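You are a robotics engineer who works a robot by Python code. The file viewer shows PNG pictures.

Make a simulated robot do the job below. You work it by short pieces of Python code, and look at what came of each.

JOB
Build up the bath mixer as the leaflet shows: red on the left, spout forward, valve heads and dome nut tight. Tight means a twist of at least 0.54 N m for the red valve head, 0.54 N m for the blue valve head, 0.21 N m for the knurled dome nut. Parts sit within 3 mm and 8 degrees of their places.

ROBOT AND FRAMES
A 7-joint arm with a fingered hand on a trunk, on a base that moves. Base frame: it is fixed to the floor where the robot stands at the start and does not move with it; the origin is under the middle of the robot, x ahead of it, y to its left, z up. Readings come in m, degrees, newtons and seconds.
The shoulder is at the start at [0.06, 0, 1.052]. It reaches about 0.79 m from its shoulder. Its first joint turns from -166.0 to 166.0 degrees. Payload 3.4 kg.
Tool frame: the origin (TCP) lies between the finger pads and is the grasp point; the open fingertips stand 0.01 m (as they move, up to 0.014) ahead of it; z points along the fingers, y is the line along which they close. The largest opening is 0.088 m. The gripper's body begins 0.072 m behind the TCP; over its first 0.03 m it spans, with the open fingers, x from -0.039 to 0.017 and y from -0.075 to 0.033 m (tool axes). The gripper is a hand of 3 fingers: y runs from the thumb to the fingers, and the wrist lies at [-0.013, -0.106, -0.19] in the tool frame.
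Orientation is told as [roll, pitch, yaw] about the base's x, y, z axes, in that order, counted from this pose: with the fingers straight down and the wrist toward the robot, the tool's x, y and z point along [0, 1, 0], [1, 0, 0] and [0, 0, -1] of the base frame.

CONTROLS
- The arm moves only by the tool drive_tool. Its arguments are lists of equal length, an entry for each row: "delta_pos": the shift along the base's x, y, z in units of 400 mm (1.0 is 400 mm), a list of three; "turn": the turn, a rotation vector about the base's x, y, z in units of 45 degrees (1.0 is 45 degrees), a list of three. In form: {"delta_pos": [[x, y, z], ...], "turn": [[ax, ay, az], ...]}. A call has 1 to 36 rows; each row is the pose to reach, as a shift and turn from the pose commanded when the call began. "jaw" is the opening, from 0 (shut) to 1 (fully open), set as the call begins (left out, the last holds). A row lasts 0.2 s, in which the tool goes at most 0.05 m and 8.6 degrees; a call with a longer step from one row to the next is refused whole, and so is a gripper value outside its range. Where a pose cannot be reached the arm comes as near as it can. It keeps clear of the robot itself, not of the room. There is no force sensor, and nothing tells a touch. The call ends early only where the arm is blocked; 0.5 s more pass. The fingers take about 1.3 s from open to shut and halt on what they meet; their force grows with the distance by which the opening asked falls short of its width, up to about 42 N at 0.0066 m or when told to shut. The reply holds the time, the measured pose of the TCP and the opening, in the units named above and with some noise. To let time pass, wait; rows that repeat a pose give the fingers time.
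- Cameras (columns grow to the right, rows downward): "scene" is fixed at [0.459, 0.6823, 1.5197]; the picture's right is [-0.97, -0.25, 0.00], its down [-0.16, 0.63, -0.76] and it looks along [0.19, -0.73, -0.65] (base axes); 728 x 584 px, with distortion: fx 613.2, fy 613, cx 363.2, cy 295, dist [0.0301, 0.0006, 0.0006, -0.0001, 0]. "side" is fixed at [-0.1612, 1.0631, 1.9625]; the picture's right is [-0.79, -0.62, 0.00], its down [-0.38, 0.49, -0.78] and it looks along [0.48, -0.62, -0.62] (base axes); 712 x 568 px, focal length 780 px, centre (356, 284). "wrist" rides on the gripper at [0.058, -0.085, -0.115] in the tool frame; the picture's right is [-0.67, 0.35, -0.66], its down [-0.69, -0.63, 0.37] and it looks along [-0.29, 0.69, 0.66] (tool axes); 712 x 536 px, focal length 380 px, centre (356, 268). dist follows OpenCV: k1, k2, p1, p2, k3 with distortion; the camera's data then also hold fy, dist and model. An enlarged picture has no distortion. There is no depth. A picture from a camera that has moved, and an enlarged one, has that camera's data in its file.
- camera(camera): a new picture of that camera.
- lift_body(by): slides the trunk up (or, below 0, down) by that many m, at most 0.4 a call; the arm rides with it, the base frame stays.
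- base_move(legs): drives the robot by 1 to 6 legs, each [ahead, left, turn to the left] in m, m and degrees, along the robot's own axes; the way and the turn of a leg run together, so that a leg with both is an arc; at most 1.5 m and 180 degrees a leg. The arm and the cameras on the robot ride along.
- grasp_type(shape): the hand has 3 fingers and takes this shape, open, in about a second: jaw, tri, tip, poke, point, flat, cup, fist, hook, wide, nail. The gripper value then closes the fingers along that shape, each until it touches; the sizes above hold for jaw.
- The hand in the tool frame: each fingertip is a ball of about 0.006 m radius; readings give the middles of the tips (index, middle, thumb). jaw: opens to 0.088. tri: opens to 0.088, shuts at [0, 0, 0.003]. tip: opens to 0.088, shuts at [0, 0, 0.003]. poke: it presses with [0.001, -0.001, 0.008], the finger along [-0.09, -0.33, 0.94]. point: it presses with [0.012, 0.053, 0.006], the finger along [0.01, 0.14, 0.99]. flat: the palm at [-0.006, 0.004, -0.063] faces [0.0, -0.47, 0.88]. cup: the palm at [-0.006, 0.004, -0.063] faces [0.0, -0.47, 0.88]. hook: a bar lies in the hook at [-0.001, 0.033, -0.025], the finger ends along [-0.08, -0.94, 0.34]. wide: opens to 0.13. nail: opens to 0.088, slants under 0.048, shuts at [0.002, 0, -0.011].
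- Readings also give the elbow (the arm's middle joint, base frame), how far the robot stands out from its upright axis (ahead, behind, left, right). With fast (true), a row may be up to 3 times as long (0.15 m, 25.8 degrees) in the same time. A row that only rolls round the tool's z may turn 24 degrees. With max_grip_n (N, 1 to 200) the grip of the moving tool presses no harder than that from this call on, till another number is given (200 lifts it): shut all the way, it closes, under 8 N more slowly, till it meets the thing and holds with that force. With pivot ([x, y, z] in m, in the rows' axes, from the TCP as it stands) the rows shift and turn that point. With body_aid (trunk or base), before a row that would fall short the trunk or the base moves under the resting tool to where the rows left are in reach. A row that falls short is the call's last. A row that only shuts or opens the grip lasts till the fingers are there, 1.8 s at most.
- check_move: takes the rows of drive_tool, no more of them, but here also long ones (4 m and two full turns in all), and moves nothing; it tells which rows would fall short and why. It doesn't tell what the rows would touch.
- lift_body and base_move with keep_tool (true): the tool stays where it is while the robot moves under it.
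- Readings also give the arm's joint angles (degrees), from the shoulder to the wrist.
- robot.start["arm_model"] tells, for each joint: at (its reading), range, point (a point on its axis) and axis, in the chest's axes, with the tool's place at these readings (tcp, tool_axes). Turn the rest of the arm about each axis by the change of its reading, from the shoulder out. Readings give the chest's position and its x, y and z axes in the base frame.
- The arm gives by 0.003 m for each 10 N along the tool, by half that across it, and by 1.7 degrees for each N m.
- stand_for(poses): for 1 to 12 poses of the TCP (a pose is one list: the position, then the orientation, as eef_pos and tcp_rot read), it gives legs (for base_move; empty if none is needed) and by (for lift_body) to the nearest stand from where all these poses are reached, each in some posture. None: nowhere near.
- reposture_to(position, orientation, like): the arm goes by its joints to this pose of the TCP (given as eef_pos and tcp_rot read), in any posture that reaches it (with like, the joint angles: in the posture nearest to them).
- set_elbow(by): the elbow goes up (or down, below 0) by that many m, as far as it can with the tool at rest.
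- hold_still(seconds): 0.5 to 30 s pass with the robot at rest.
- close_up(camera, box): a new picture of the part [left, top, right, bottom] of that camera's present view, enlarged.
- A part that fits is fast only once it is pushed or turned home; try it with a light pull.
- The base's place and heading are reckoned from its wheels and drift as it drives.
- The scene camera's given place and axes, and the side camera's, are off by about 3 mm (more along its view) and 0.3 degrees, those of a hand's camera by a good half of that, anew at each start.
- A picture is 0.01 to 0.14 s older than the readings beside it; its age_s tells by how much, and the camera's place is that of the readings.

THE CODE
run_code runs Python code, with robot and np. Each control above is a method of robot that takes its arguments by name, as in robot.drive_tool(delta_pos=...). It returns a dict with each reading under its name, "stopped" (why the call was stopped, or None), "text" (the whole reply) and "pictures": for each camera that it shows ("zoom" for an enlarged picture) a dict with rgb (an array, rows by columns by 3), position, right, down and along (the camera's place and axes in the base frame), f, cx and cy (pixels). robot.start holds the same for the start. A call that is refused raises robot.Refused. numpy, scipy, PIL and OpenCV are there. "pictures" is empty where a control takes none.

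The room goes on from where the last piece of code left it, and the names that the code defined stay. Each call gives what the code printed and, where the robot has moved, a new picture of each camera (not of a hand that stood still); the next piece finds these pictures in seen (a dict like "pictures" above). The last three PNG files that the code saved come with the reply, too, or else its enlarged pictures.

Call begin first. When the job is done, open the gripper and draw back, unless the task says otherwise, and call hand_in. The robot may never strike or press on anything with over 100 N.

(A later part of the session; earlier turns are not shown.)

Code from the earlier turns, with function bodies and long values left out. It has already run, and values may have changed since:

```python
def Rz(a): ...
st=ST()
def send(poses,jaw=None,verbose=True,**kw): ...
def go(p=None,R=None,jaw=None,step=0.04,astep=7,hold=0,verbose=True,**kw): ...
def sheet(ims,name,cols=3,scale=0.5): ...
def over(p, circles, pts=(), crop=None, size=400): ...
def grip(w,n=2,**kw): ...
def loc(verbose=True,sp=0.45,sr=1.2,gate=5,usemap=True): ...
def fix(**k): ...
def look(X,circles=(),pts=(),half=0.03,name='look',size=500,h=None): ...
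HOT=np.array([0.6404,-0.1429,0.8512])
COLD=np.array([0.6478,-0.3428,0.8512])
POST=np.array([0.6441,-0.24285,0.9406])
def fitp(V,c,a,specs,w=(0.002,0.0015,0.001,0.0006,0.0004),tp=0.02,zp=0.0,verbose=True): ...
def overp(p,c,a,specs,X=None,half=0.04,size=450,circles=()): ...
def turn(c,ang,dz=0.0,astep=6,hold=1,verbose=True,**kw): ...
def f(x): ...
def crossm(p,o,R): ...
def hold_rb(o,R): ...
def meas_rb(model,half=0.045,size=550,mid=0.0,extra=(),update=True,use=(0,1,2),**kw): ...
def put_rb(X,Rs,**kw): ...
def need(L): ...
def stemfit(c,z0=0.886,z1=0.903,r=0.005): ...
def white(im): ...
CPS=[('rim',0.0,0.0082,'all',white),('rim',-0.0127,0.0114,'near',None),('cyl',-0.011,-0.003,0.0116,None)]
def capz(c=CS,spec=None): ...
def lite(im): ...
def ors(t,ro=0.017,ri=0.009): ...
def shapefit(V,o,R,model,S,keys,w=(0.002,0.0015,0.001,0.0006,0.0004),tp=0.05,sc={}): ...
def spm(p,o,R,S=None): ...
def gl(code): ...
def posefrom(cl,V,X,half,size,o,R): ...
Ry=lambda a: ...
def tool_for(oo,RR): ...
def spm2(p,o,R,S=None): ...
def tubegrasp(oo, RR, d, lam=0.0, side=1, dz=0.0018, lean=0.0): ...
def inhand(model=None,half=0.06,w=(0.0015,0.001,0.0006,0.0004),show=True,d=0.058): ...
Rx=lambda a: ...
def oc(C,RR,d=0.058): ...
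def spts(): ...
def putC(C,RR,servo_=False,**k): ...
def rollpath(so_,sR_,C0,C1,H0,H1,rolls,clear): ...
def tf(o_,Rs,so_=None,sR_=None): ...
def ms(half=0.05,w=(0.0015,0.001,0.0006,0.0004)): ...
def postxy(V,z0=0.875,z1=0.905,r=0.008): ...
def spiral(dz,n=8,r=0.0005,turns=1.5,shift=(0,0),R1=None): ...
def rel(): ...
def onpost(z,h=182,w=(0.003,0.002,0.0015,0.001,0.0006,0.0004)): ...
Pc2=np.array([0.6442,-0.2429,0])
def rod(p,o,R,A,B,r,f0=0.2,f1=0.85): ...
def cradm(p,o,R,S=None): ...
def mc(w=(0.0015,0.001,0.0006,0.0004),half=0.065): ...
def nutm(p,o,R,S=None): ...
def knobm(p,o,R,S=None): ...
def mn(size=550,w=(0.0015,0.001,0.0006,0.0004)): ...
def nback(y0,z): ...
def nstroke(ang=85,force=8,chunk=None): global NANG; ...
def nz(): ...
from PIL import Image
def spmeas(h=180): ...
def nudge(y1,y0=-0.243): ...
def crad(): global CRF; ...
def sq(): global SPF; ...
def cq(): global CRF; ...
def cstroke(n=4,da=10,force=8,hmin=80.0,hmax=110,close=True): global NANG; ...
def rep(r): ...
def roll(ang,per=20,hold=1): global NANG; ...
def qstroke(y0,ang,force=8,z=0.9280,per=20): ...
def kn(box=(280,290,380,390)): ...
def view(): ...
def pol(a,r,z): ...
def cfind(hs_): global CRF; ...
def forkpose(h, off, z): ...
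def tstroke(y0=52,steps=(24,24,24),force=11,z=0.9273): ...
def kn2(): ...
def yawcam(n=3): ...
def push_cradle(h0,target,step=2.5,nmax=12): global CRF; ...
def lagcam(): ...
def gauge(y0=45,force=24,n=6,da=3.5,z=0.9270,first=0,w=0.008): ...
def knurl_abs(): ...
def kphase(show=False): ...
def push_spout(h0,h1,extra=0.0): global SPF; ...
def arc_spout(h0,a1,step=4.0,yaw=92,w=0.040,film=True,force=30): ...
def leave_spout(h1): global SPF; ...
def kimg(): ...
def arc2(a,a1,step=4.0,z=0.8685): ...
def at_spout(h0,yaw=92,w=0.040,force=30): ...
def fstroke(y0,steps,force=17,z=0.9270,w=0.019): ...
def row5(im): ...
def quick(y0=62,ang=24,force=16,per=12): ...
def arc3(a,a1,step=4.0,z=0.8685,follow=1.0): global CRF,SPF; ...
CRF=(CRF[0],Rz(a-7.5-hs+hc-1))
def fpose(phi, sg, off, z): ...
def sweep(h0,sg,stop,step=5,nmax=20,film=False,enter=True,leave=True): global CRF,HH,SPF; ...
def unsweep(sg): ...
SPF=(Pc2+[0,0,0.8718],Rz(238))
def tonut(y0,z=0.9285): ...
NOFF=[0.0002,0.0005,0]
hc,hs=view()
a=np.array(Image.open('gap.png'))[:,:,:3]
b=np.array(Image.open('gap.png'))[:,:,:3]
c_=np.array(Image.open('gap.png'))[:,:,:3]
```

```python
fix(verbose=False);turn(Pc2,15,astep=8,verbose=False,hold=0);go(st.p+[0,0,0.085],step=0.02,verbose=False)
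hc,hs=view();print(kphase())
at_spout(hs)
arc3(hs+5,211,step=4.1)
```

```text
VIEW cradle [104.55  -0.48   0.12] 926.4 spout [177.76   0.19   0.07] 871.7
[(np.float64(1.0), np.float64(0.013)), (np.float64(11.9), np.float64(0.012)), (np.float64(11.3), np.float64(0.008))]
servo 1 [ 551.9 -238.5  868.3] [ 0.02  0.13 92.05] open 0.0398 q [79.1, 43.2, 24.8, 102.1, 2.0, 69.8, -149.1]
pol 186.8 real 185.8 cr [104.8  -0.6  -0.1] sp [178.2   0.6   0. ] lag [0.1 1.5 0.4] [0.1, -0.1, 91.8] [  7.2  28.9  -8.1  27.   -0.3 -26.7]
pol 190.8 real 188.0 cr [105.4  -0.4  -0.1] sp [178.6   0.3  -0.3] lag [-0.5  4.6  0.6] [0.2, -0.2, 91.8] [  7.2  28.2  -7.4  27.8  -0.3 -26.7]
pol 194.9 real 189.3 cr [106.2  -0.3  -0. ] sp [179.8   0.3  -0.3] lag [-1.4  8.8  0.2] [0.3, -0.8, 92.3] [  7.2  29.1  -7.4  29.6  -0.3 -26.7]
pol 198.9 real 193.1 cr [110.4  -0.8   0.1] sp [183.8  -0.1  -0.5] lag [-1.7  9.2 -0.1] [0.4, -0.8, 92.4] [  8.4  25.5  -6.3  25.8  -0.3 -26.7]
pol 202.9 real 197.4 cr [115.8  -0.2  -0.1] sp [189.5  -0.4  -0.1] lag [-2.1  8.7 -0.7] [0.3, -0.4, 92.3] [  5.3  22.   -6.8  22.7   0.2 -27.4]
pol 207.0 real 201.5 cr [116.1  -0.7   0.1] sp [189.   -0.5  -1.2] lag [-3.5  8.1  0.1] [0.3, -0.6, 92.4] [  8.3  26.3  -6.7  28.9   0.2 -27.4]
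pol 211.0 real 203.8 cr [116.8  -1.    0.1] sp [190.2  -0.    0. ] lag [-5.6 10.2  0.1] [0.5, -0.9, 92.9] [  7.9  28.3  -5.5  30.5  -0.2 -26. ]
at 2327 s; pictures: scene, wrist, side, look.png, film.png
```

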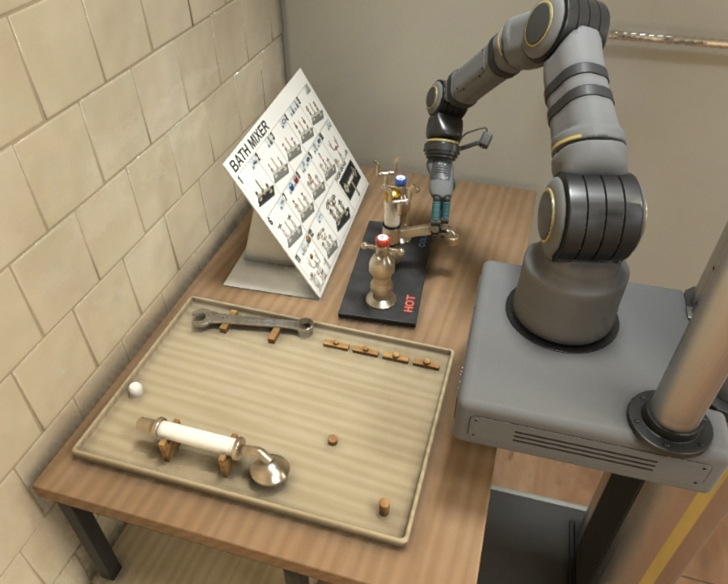

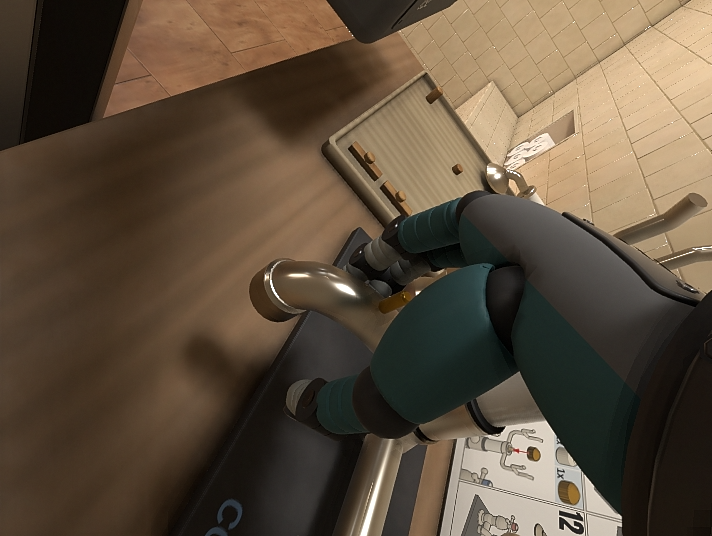

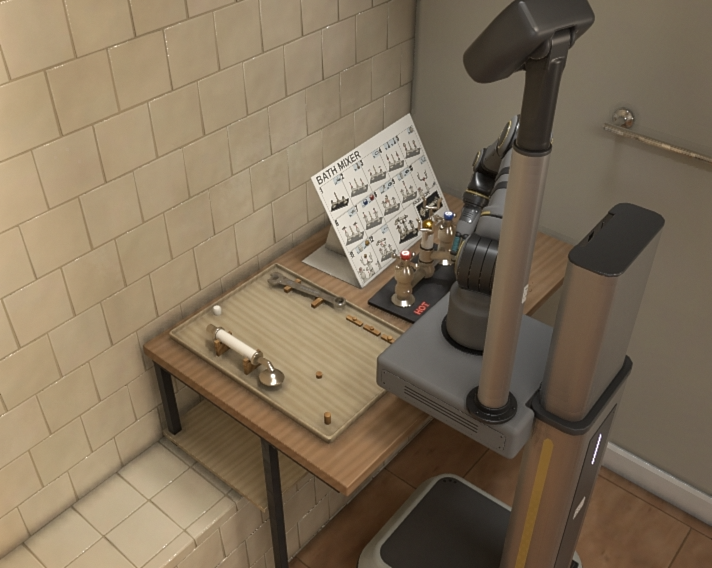

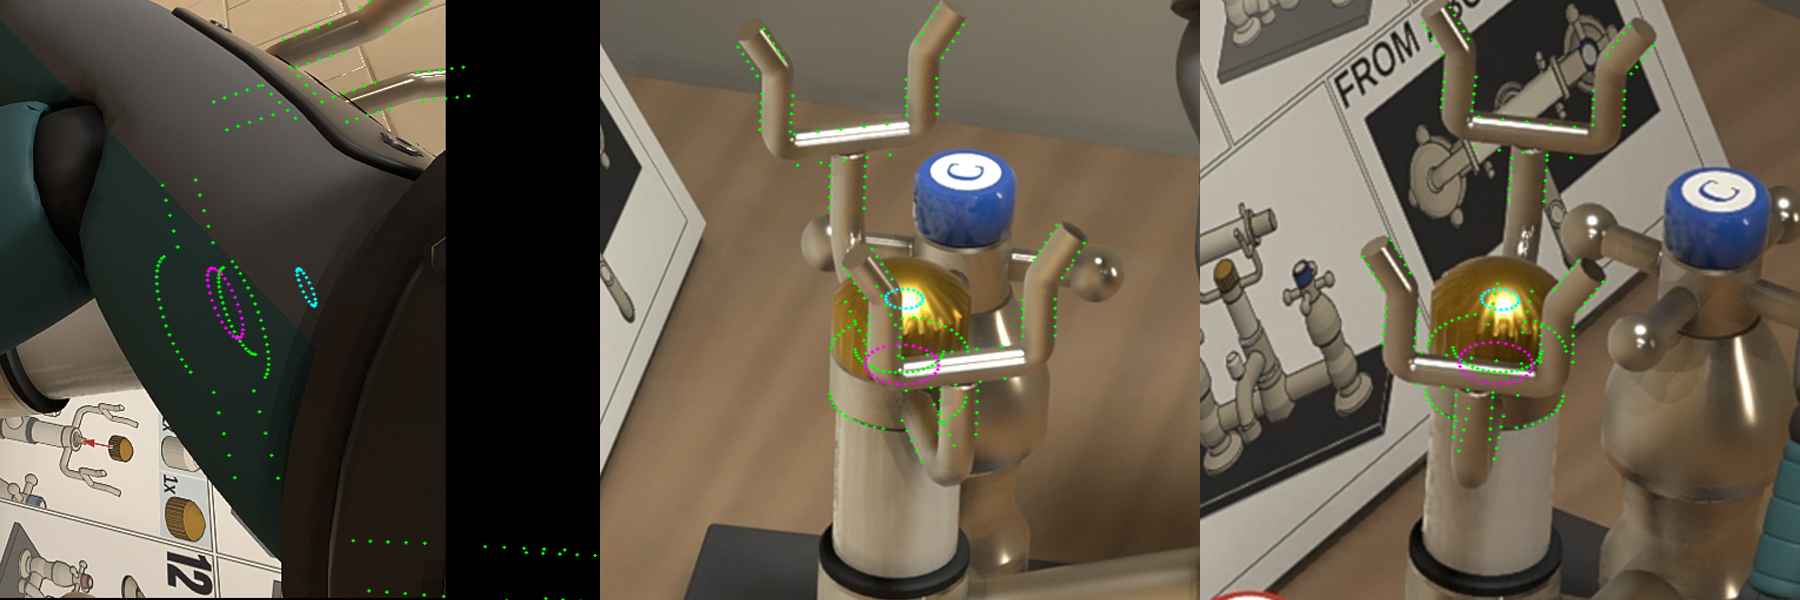

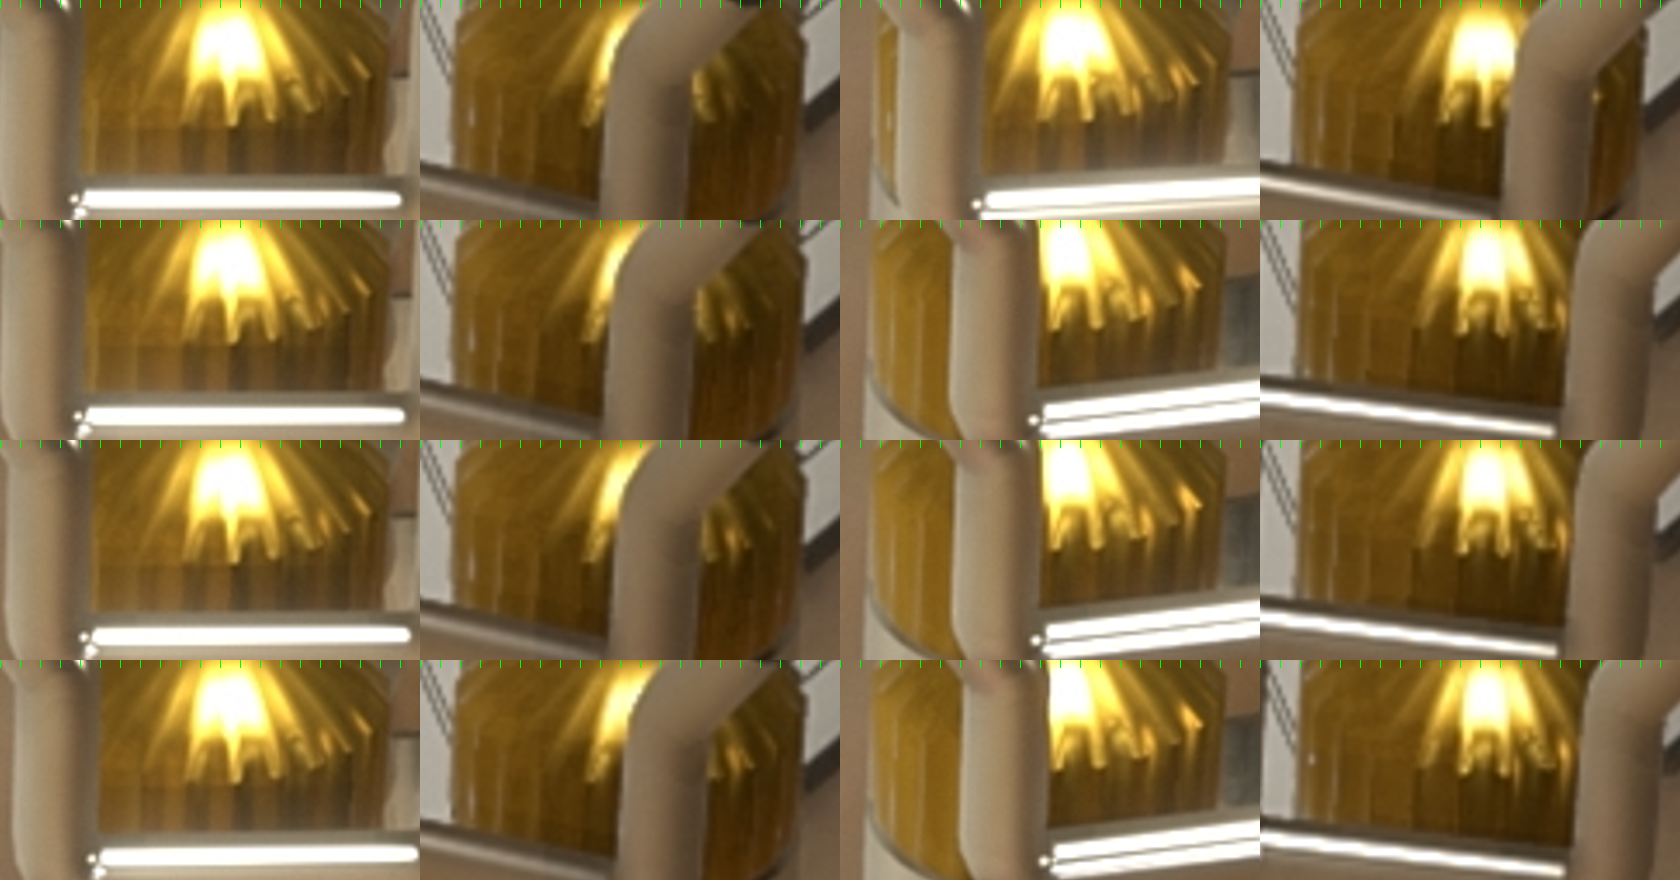

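```python
P=[(pol(a,0.092,0.8685),st.R) for a in np.arange(208,191,-3.0)]
r=send(P+[P[-1]],verbose=False);fix(verbose=False);print(np.round(st.p*1e3,1),r['fingertips'])
go(pol(190.5,0.092,0.8685),step=0.003,hold=1,verbose=False)
go(pol(190.5,0.092,1.0),step=0.03,verbose=False); fix(verbose=False)
grip(0.036,n=1);hc,hs=view();print(np.round(CRF[0]*1e3,2),np.round(SPF[0]*1e3,2))
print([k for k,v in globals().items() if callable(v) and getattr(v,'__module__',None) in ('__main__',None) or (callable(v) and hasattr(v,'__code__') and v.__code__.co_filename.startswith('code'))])
```

```text
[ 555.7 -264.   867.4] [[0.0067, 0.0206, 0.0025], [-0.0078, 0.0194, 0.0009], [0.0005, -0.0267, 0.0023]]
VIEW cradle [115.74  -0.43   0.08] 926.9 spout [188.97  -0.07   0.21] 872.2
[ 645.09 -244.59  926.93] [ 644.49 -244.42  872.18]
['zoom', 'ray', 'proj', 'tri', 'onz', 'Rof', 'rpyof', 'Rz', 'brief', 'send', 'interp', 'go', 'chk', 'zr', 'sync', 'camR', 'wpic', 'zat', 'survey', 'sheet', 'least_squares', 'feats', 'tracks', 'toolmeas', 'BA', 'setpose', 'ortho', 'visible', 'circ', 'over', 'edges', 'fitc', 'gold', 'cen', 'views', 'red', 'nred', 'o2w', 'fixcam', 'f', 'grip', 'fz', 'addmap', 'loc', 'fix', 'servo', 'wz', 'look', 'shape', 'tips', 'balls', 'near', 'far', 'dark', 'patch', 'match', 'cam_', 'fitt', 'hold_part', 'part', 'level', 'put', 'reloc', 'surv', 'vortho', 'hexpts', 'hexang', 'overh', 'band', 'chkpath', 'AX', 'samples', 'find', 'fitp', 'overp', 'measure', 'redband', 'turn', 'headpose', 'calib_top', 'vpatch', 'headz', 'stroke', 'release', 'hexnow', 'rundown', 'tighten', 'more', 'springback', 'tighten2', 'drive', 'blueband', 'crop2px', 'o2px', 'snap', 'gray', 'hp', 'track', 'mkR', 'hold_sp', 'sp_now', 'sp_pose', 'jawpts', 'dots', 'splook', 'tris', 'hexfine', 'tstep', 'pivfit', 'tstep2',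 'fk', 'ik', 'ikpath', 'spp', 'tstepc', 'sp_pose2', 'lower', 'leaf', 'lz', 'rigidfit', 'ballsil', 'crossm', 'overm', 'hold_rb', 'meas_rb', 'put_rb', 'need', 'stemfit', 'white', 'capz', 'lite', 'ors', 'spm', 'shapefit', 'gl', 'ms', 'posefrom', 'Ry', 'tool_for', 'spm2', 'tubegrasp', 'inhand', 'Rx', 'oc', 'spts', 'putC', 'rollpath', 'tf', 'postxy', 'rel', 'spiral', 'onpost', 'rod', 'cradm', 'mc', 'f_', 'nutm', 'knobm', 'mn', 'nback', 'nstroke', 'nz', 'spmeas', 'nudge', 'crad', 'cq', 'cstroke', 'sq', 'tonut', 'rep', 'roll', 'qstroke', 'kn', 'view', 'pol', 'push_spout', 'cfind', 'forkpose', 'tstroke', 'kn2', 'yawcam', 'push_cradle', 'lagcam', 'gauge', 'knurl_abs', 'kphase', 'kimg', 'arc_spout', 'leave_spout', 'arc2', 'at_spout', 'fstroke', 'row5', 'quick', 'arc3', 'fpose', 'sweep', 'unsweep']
at 2336 s; pictures: scene, wrist, side, look.png
```

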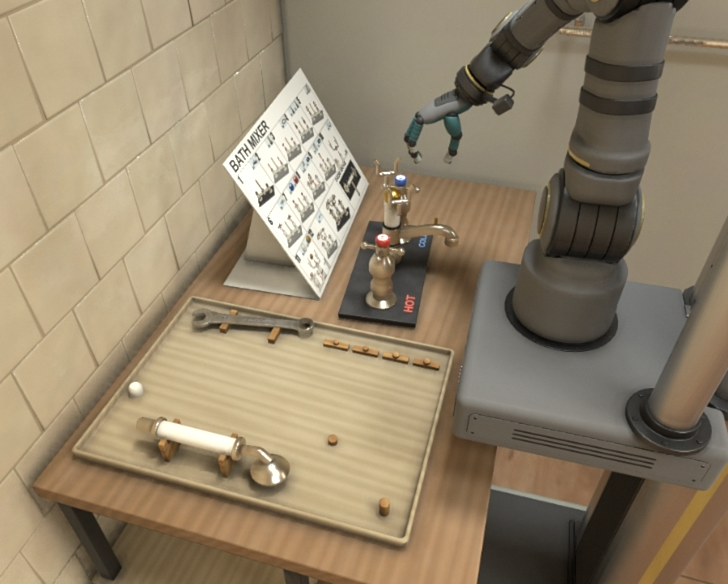

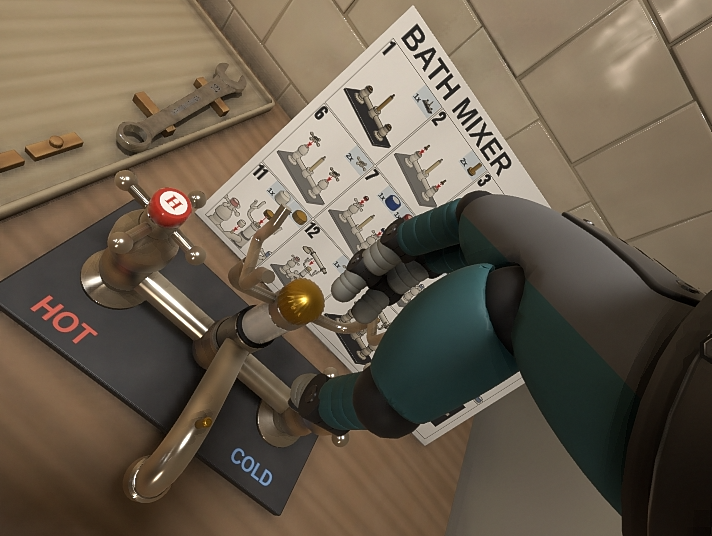

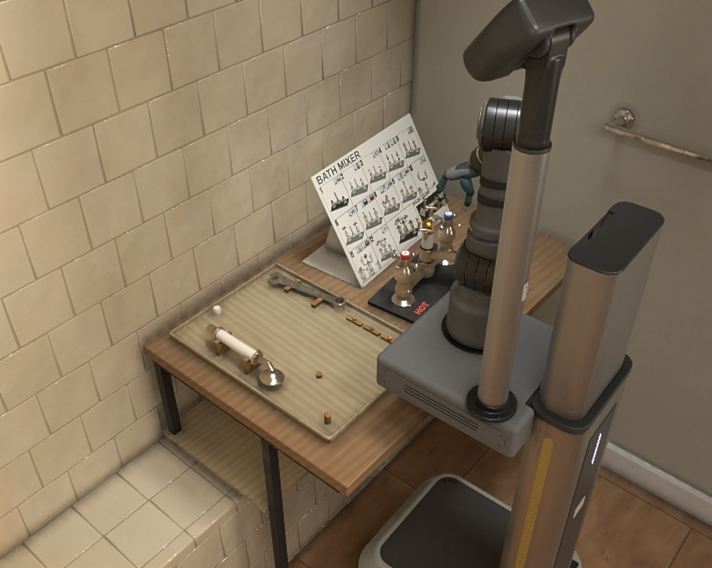

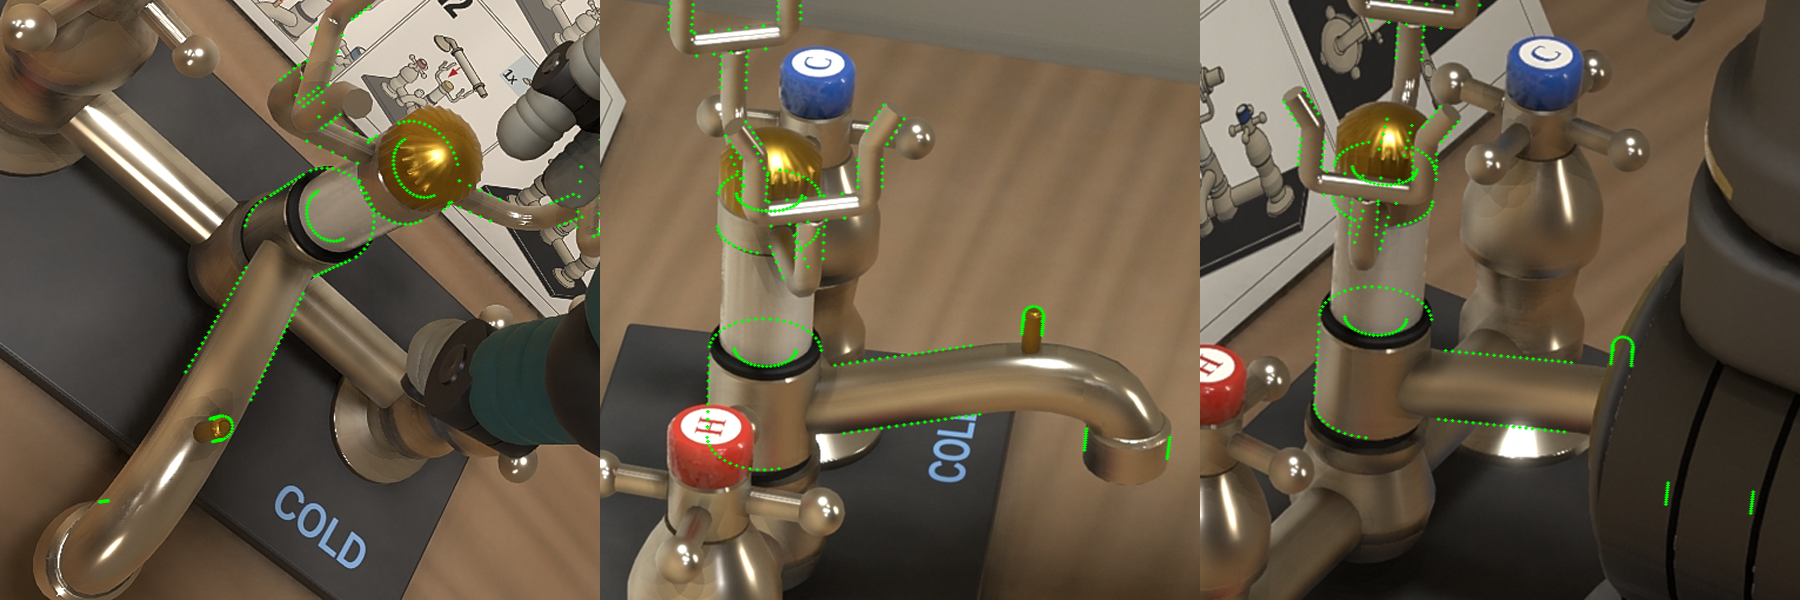

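```python
import inspect
from PIL import Image
for cam in ['scene','side','wrist']:
    r=robot.camera(camera=cam)
    Image.fromarray(r['pictures'][cam]['rgb']).save(f'/tmp/{cam}.png')
print(r['text'])
```

```text
taken
at 2336 s; pictures: scene.png, side.png, wrist.png
```

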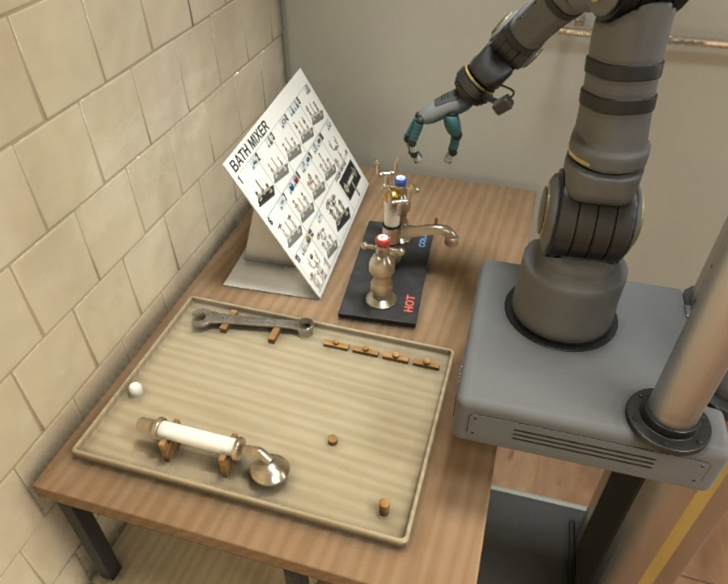

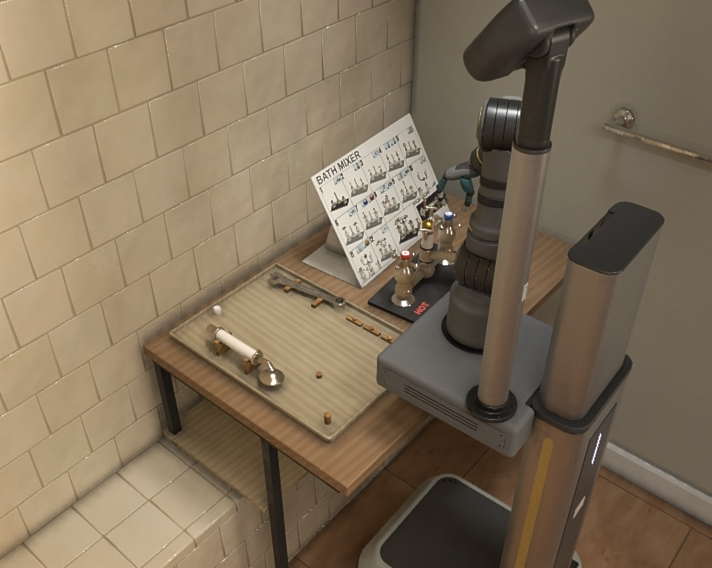

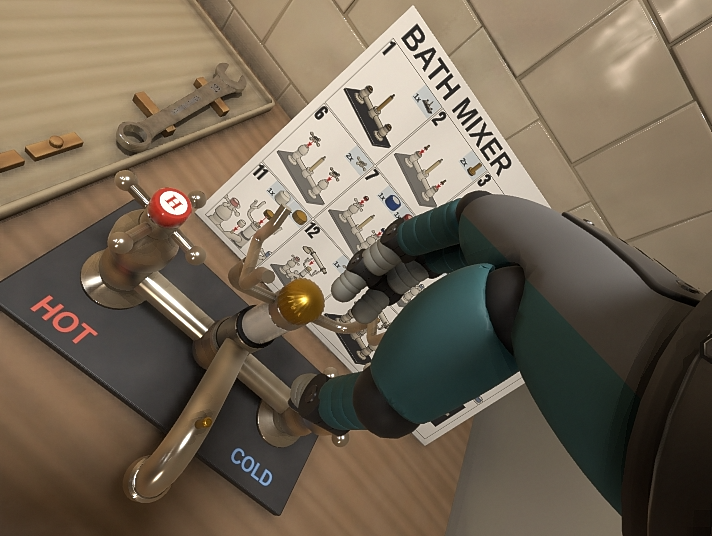

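```python
print(HOT,COLD,POST,CPS,NOFF)
loc()
ims=[]
for X in ([0.6404,-0.1445,0.914],[0.6478,-0.3445,0.914]):
    V=look(X,half=0.025,name=None)
    ims+= [over(p,[],[X],crop=(np.array(X),0.025),size=450) for p in V]
sheet(ims,'look',3,2)
```

```text
[ 0.6404 -0.1429  0.852 ] [ 0.6478 -0.3428  0.852 ] [ 0.6441 -0.2429  0.9406] [('rim', 0.0, 0.0082, 'all', <function white at 0x7f1aab999260>), ('rim', -0.0127, 0.0114, 'near', None), ('cyl', -0.011, -0.003, 0.0116, None)] [0.0002, 0.0005, 0]
loc n 171 corr [-0.3  0.6 -0. ] p [ 579.8 -243.5 1019.9] rpy [-0.28 -0.05  5.08] err [ 0.  -0.1  0. ]
at 2336 s; pictures: none, as the robot has not moved
```

View /tmp/wrist.png

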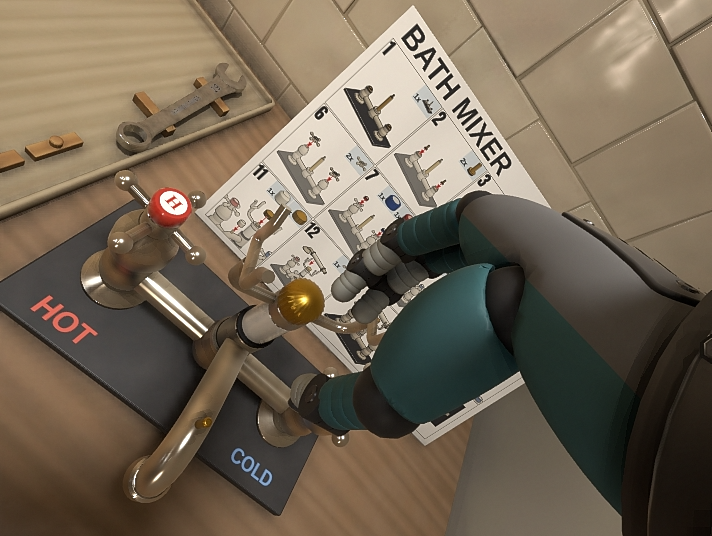

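```python
ims=[];CAPS=[]
for X in ([0.6404,-0.1445,0.914],[0.6478,-0.3445,0.914]):
    X=np.array(X);V=look(X,half=0.025,name=None)
    try:
        use=V if X[1]>-0.2 else V[1:]
        b,a=fitp(use,X,[0,0,1],CPS,tp=1.0)
    except Exception as e:
        print(e);b,a=X,np.array([0,0,1.])
    CAPS.append(b)
    ims+=[overp(p,b,a,CPS,X,0.025,450) for p in V]
sheet(ims,'caps',3,2)
d=CAPS[0]-CAPS[1];print(np.degrees(np.arctan2(d[1],d[0])),(CAPS[0]+CAPS[1])/2)
```

```text
fitp [ 638.97 -144.12  913.81    0.01    1.49] n 279 med 0.097
fitp [ 650.46 -343.17  914.33   -0.16    1.06] n 187 med 0.071
93.30339154405023 [ 0.6447 -0.2436  0.9141]
at 2336 s; pictures: none, as the robot has not moved
```

```python
Pc2=np.array([0.6447,-0.2443,0.0]);TC,TS=93.3,183.3
hc,hs=view()
sweep(hc%360,-1,lambda c_,s_: min(c_-TC,(s_-TS)*2+4),step=4,nmax=4,film=True,leave=False)
```

```text
VIEW cradle [115.74  -0.38   0.07] 926.9 spout [189.03   0.04   0.42] 872.2
102.6 cr [109.1  -0.3   0.1] sp [184.1   0.2   0.2] [-1.   1.1  0.5] [ 7.3 43.1 -6.8 41.5] [-0.2, -0.2, 13.0]
98.6 cr [105.4  -0.3   0.1] sp [181.9   0.2   0. ] [-1.   0.1 -0.2] [ 7.3 43.1 -6.8 41.5] [-0.2, -0.3, 8.9]
97.5 cr [104.5  -0.2   0.1] sp [181.    0.3   0. ] [-0.3  0.1  0.4] [ 7.3 43.1 -6.8 41.5] [-0.3, -0.1, 8.0]
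at 2346 s; pictures: scene, wrist, side, look.png, film.png
```

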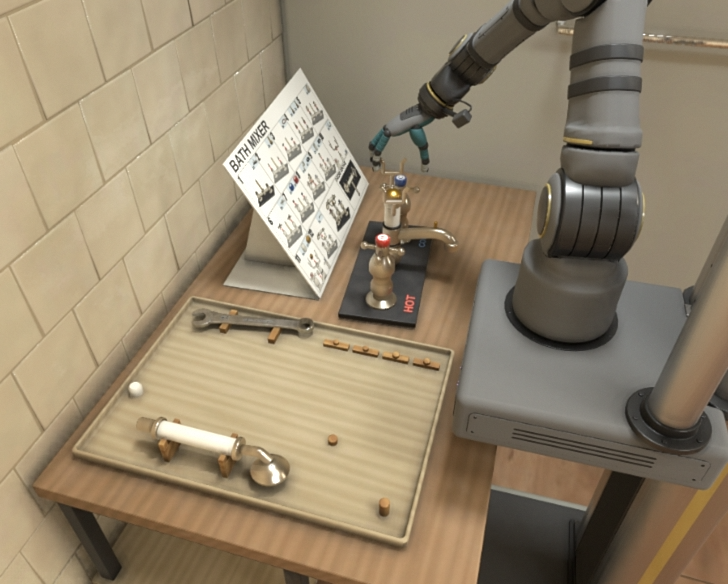

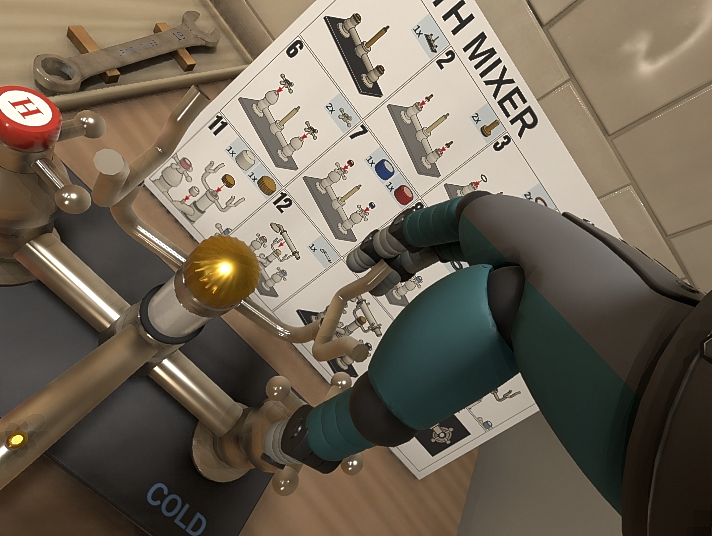

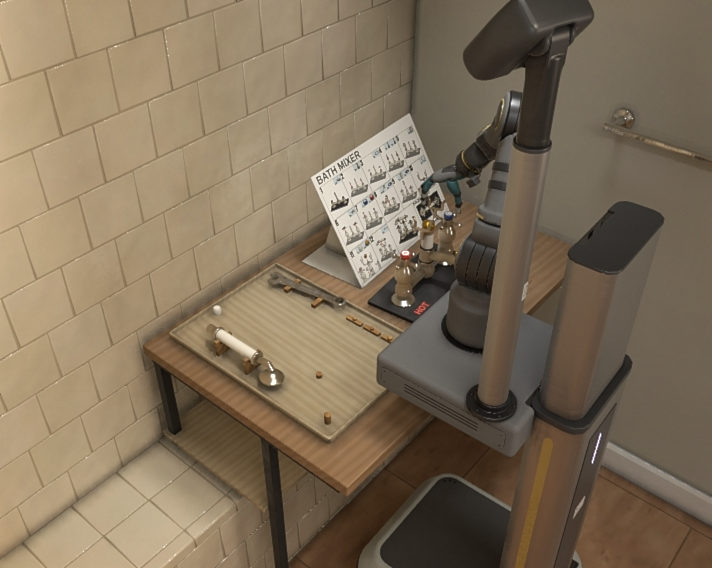

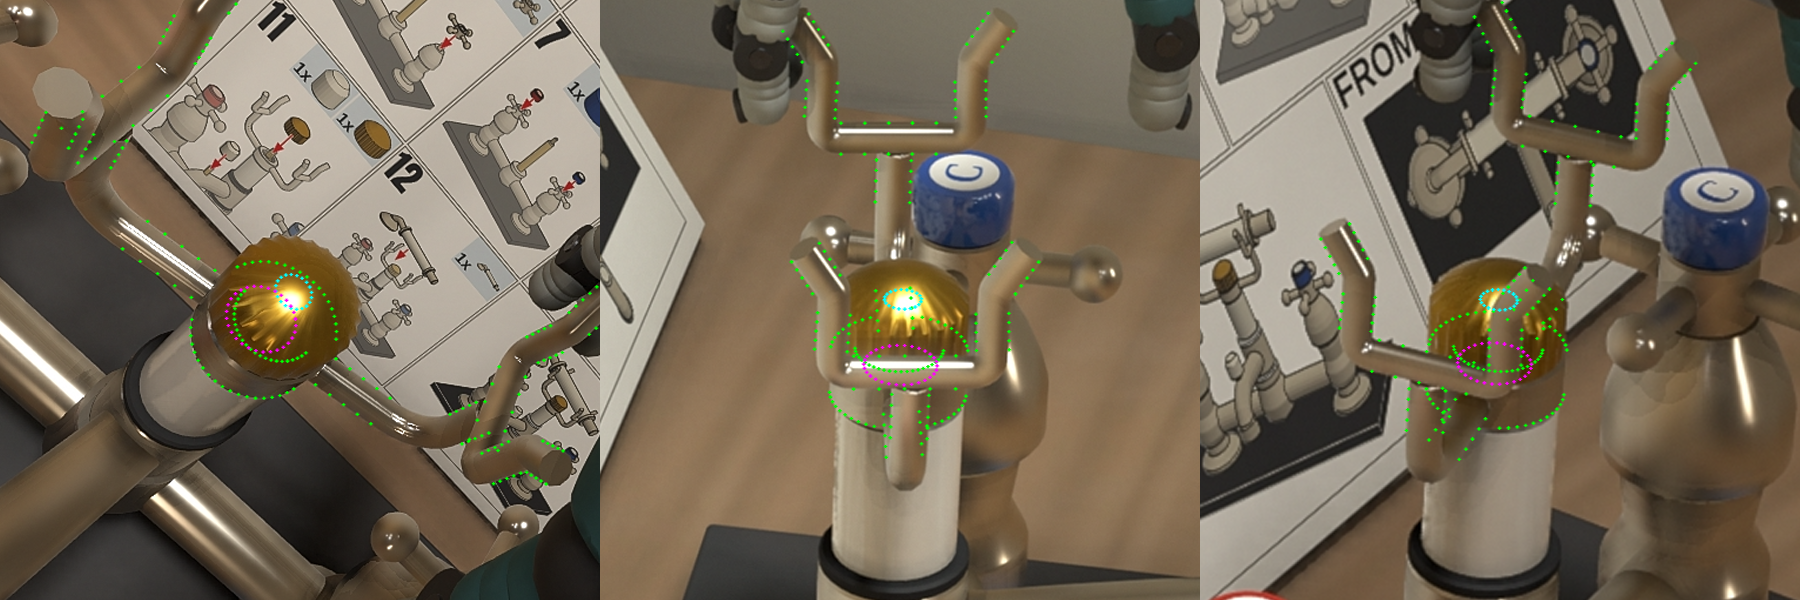

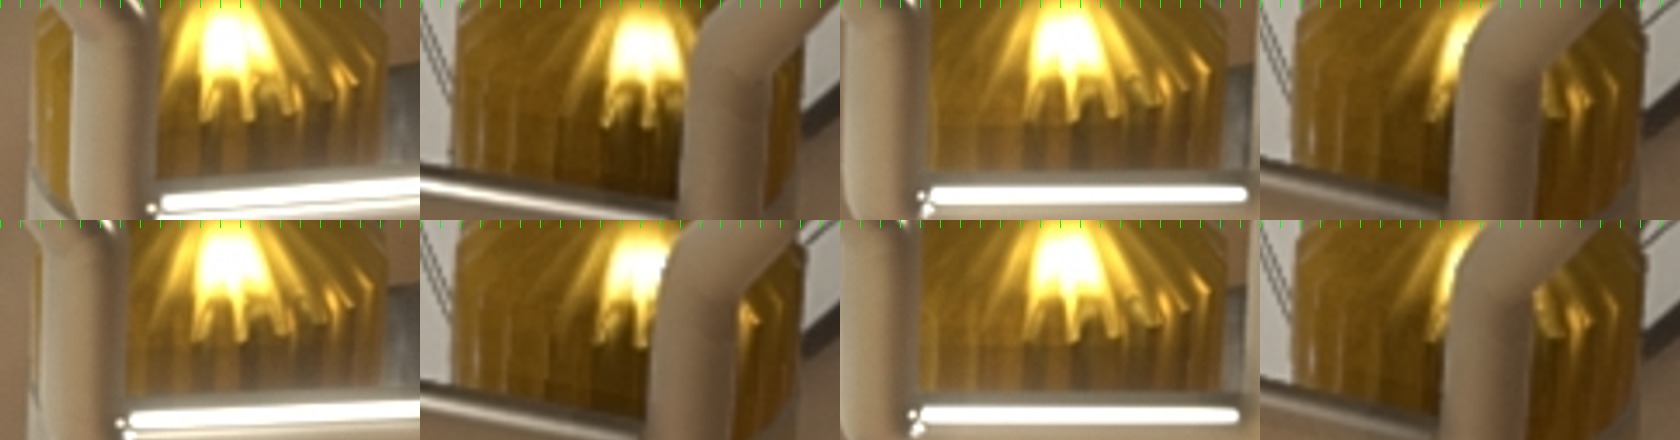

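```python
unsweep(-1)
hc,hs=view()
def arc4(a,stop,sg,step=3.0,z=0.8685,nmax=14,maxlag=4.0,film=True):
    global CRF,SPF,AA
    R_=st.R.copy();ims=[kimg()];go(pol(a,0.092,z),R_,step=0.003,verbose=False);loc(verbose=False);l0=st.mp-st.p
    e,_=cq();s,_=sq();print('start',np.round(e,1),np.round(s,1),'lag0',np.round(l0*1e3,1));b=a
    for i in range(nmax):
        d=sg*min(step,max(0.5,stop(e[0]%360,s[0])));b+=d;AA=b
        r=go(pol(b,0.092,z),R_,step=0.003,hold=1,verbose=False);loc(verbose=False);ims.append(kimg());lag=(st.mp-st.p-l0)*1e3
        d*=0.8 if i else 0.3;CRF=(CRF[0],Rz(d)@CRF[1]);SPF=(SPF[0],Rz(d)@SPF[1]);e,_=cq();s,_=sq()
        print('pol %.1f'%b,'cr',np.round(e,1),'sp',np.round(s,1),'lag',np.round(lag,1),r['tcp_rot'],np.round(np.array(r['fingertips'])[:,:2].ravel()*1e3,1))
        if r['stopped'] or np.linalg.norm(lag[:2])>maxlag or stop(e[0]%360,s[0])<0.3:break
    if len(ims)%2: ims.append(ims[-1]*0)
    k=len(ims)//2;Image.fromarray(np.hstack([np.vstack(ims[:k]),np.vstack(ims[k:])])).save('film.png')
at_spout(hs)
arc4(hs+4,lambda c_,s_:190-s_,1,step=2.5,nmax=5)
```

```text
VIEW cradle [104.41  -0.61   0.23] 926.8 spout [180.66   0.03   0.14] 872.1
servo 1 [ 552.9 -246.3  868.8] [-0.12  0.21 92.12] open 0.0383 q [78.7, 43.9, 24.1, 100.3, 2.0, 70.7, -149.6]
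start [104.4  -1.    0.2] [179.8  -0.4   0.1] lag0 [ 0.1 -0.1 -0.3]
pol 187.2 cr [104.4  -0.9   0.2] sp [181.    0.3  -0. ] lag [ 0.1  0.8 -0. ] [-0.1, 0.2, 92.2] [  7.2  25.4  -7.1  26.3   0.  -25.4]
pol 189.7 cr [104.5  -1.    0.2] sp [182.4   0.8  -0.8] lag [-0.5  1.6  0. ] [-0.1, 0.1, 92.2] [  7.2  27.4  -7.7  27.4   0.  -25.4]
pol 192.2 cr [104.8  -1.    0.1] sp [182.    0.6  -0.7] lag [-0.5  3.2 -0.3] [0.0, 0.0, 92.2] [  7.2  27.4  -8.2  28.    0.  -25.4]
pol 194.7 cr [105.4  -0.9   0.3] sp [182.2   0.6  -0.8] lag [-1.4  7.1  0.1] [0.0, -0.4, 92.3] [  8.3  28.8  -7.   28.1   0.  -25.4]
at 2364 s; pictures: scene, wrist, side, look.png, film.png
```

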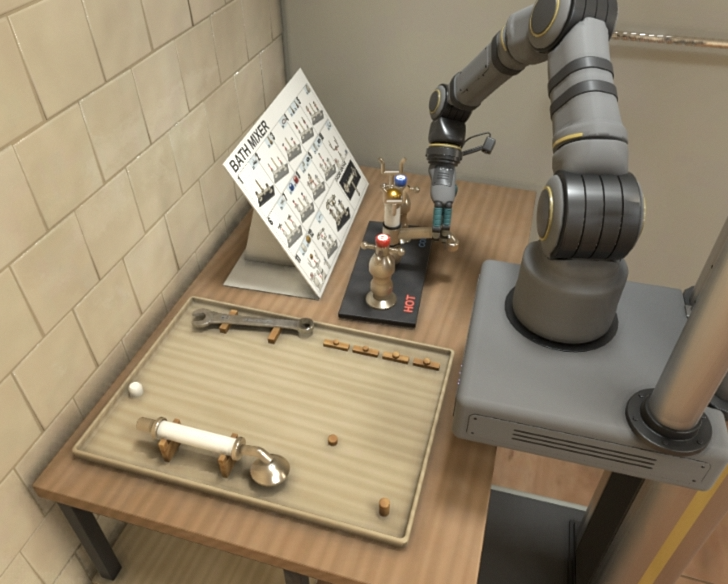

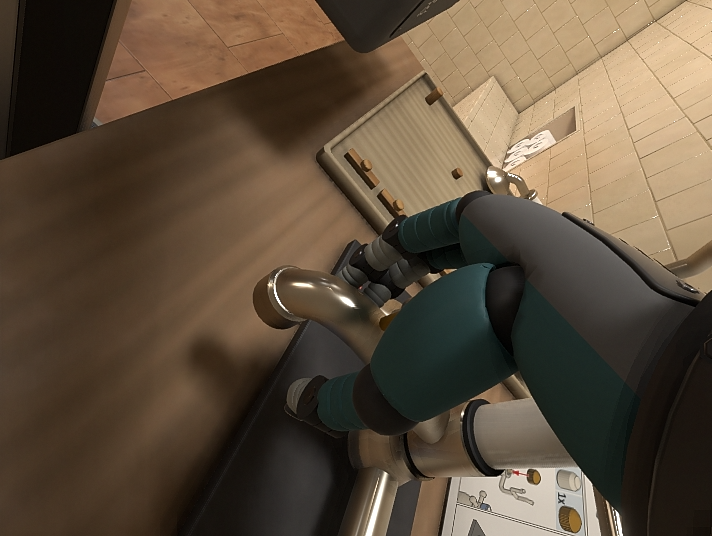

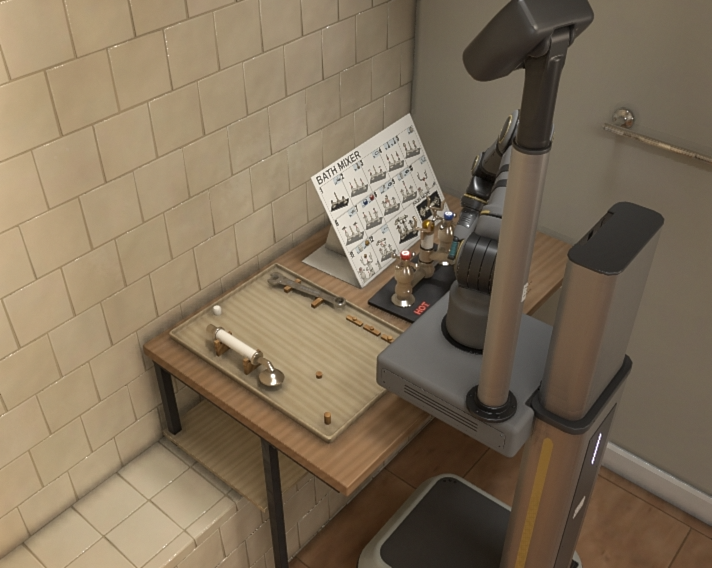

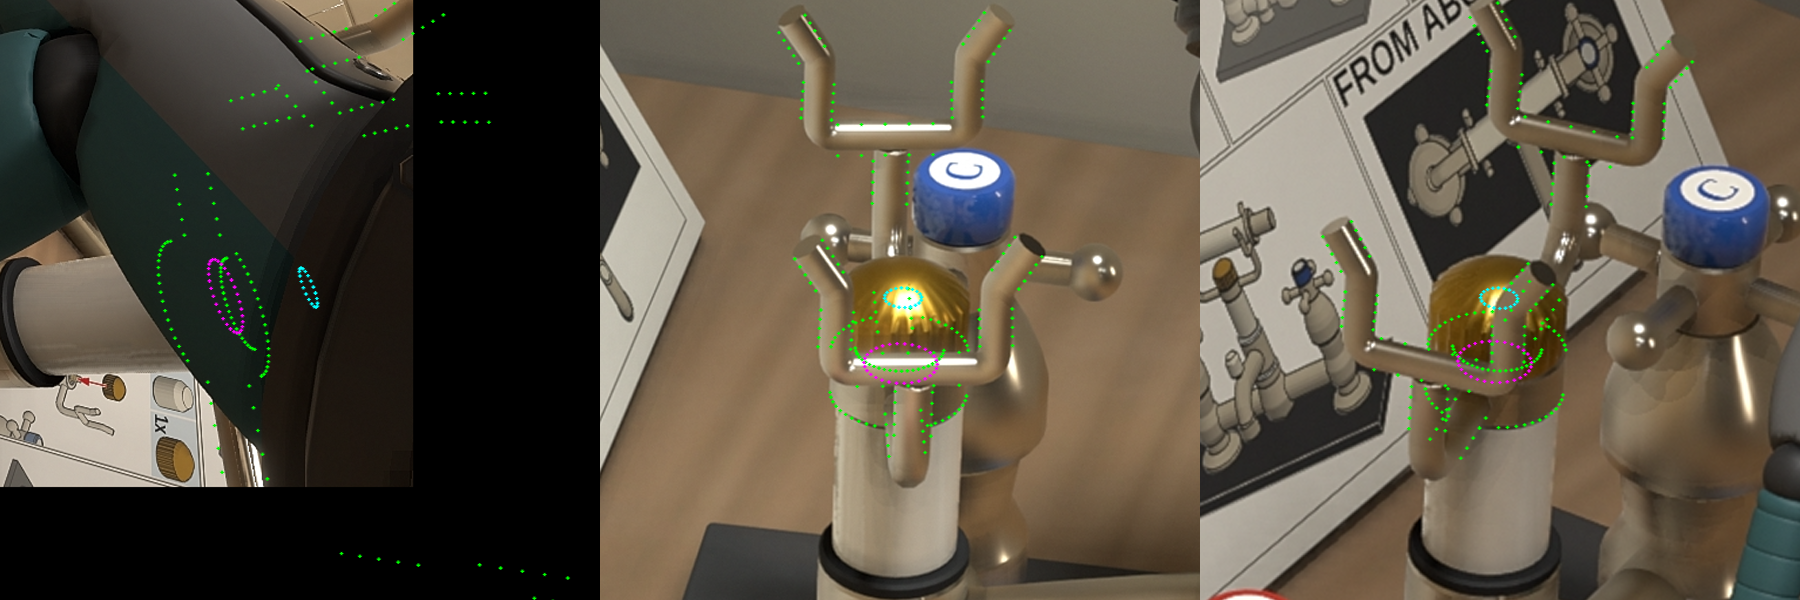

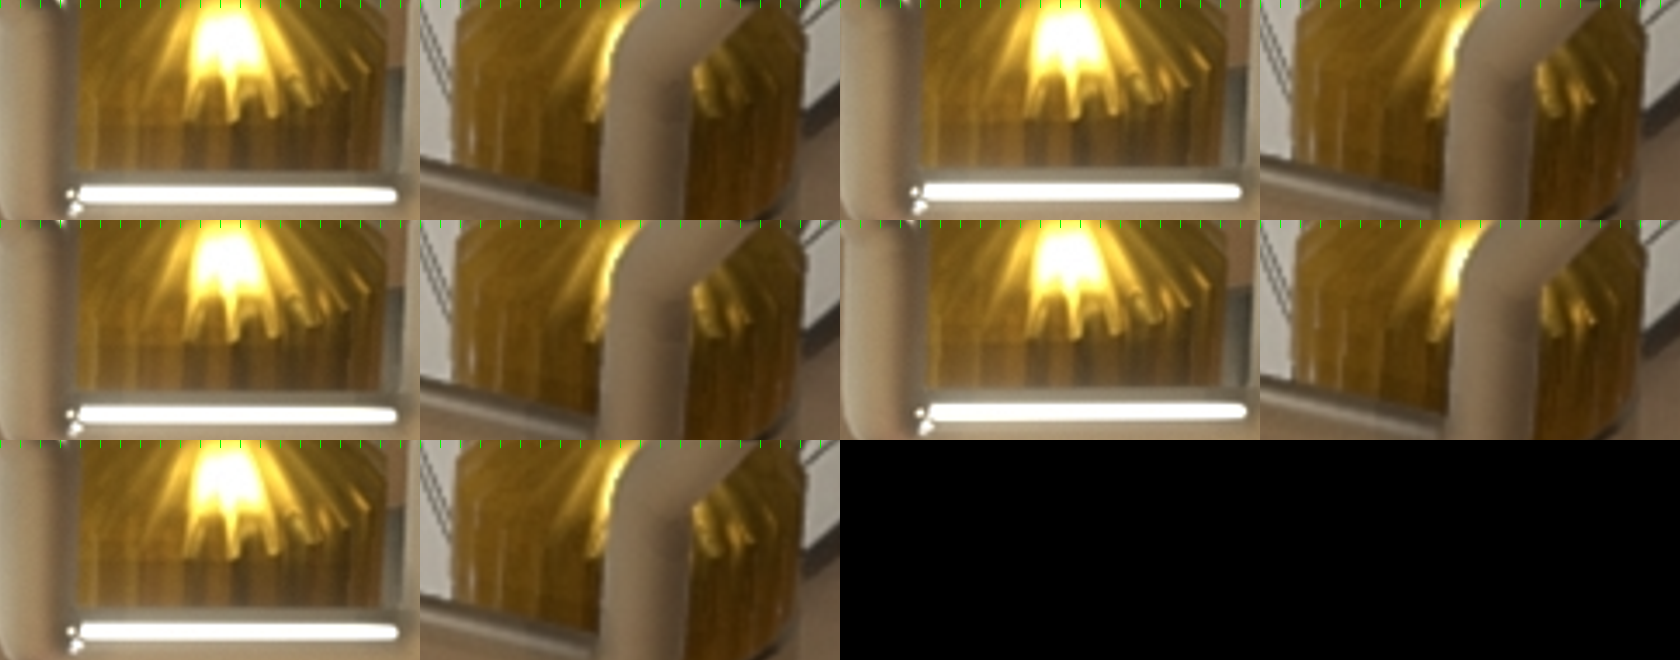

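```python
leave_spout(181.5)
hc,hs=view()
def capsax(show=False):
    global CAPS,Pc2,TC,TS
    new=[];ims=[]
    for X in CAPS:
        X=np.array(X);V=look(X,half=0.025,name=None);use=V if X[1]>-0.2 else V[1:]
        b,a=fitp(use,X,[0,0,1],CPS,tp=1.0,verbose=False);new.append(b);ims+=[overp(p,b,a,CPS,X,0.025,400) for p in V]
    CAPS=new;d=CAPS[0]-CAPS[1];ax=np.degrees(np.arctan2(d[1],d[0]));print('caps',np.round(np.array(CAPS)*1e3,1).tolist(),'axis %.2f'%ax,np.round((CAPS[0]+CAPS[1])*500,1),'cradle o',np.round(CRF[0]*1e3,1),'spout o',np.round(SPF[0]*1e3,1))
    TC,TS=ax,ax+90
    if show: sheet(ims,'caps',3,1)
capsax(True)
```

```text
free [-0.1  0.4 -0.6] [-0.1, 0.0, 92.1]
VIEW cradle [105.18  -0.85   0.4 ] 926.4 spout [181.14   0.07   0.01] 872.0
caps [[638.9, -144.5, 913.5], [650.4, -343.2, 914.4]] axis 93.31 [ 644.7 -243.8  913.9] cradle o [ 644.8 -244.8  926.4] spout o [ 644.5 -244.8  872. ]
at 2371 s; pictures: scene, wrist, side, look.png, caps.png
```

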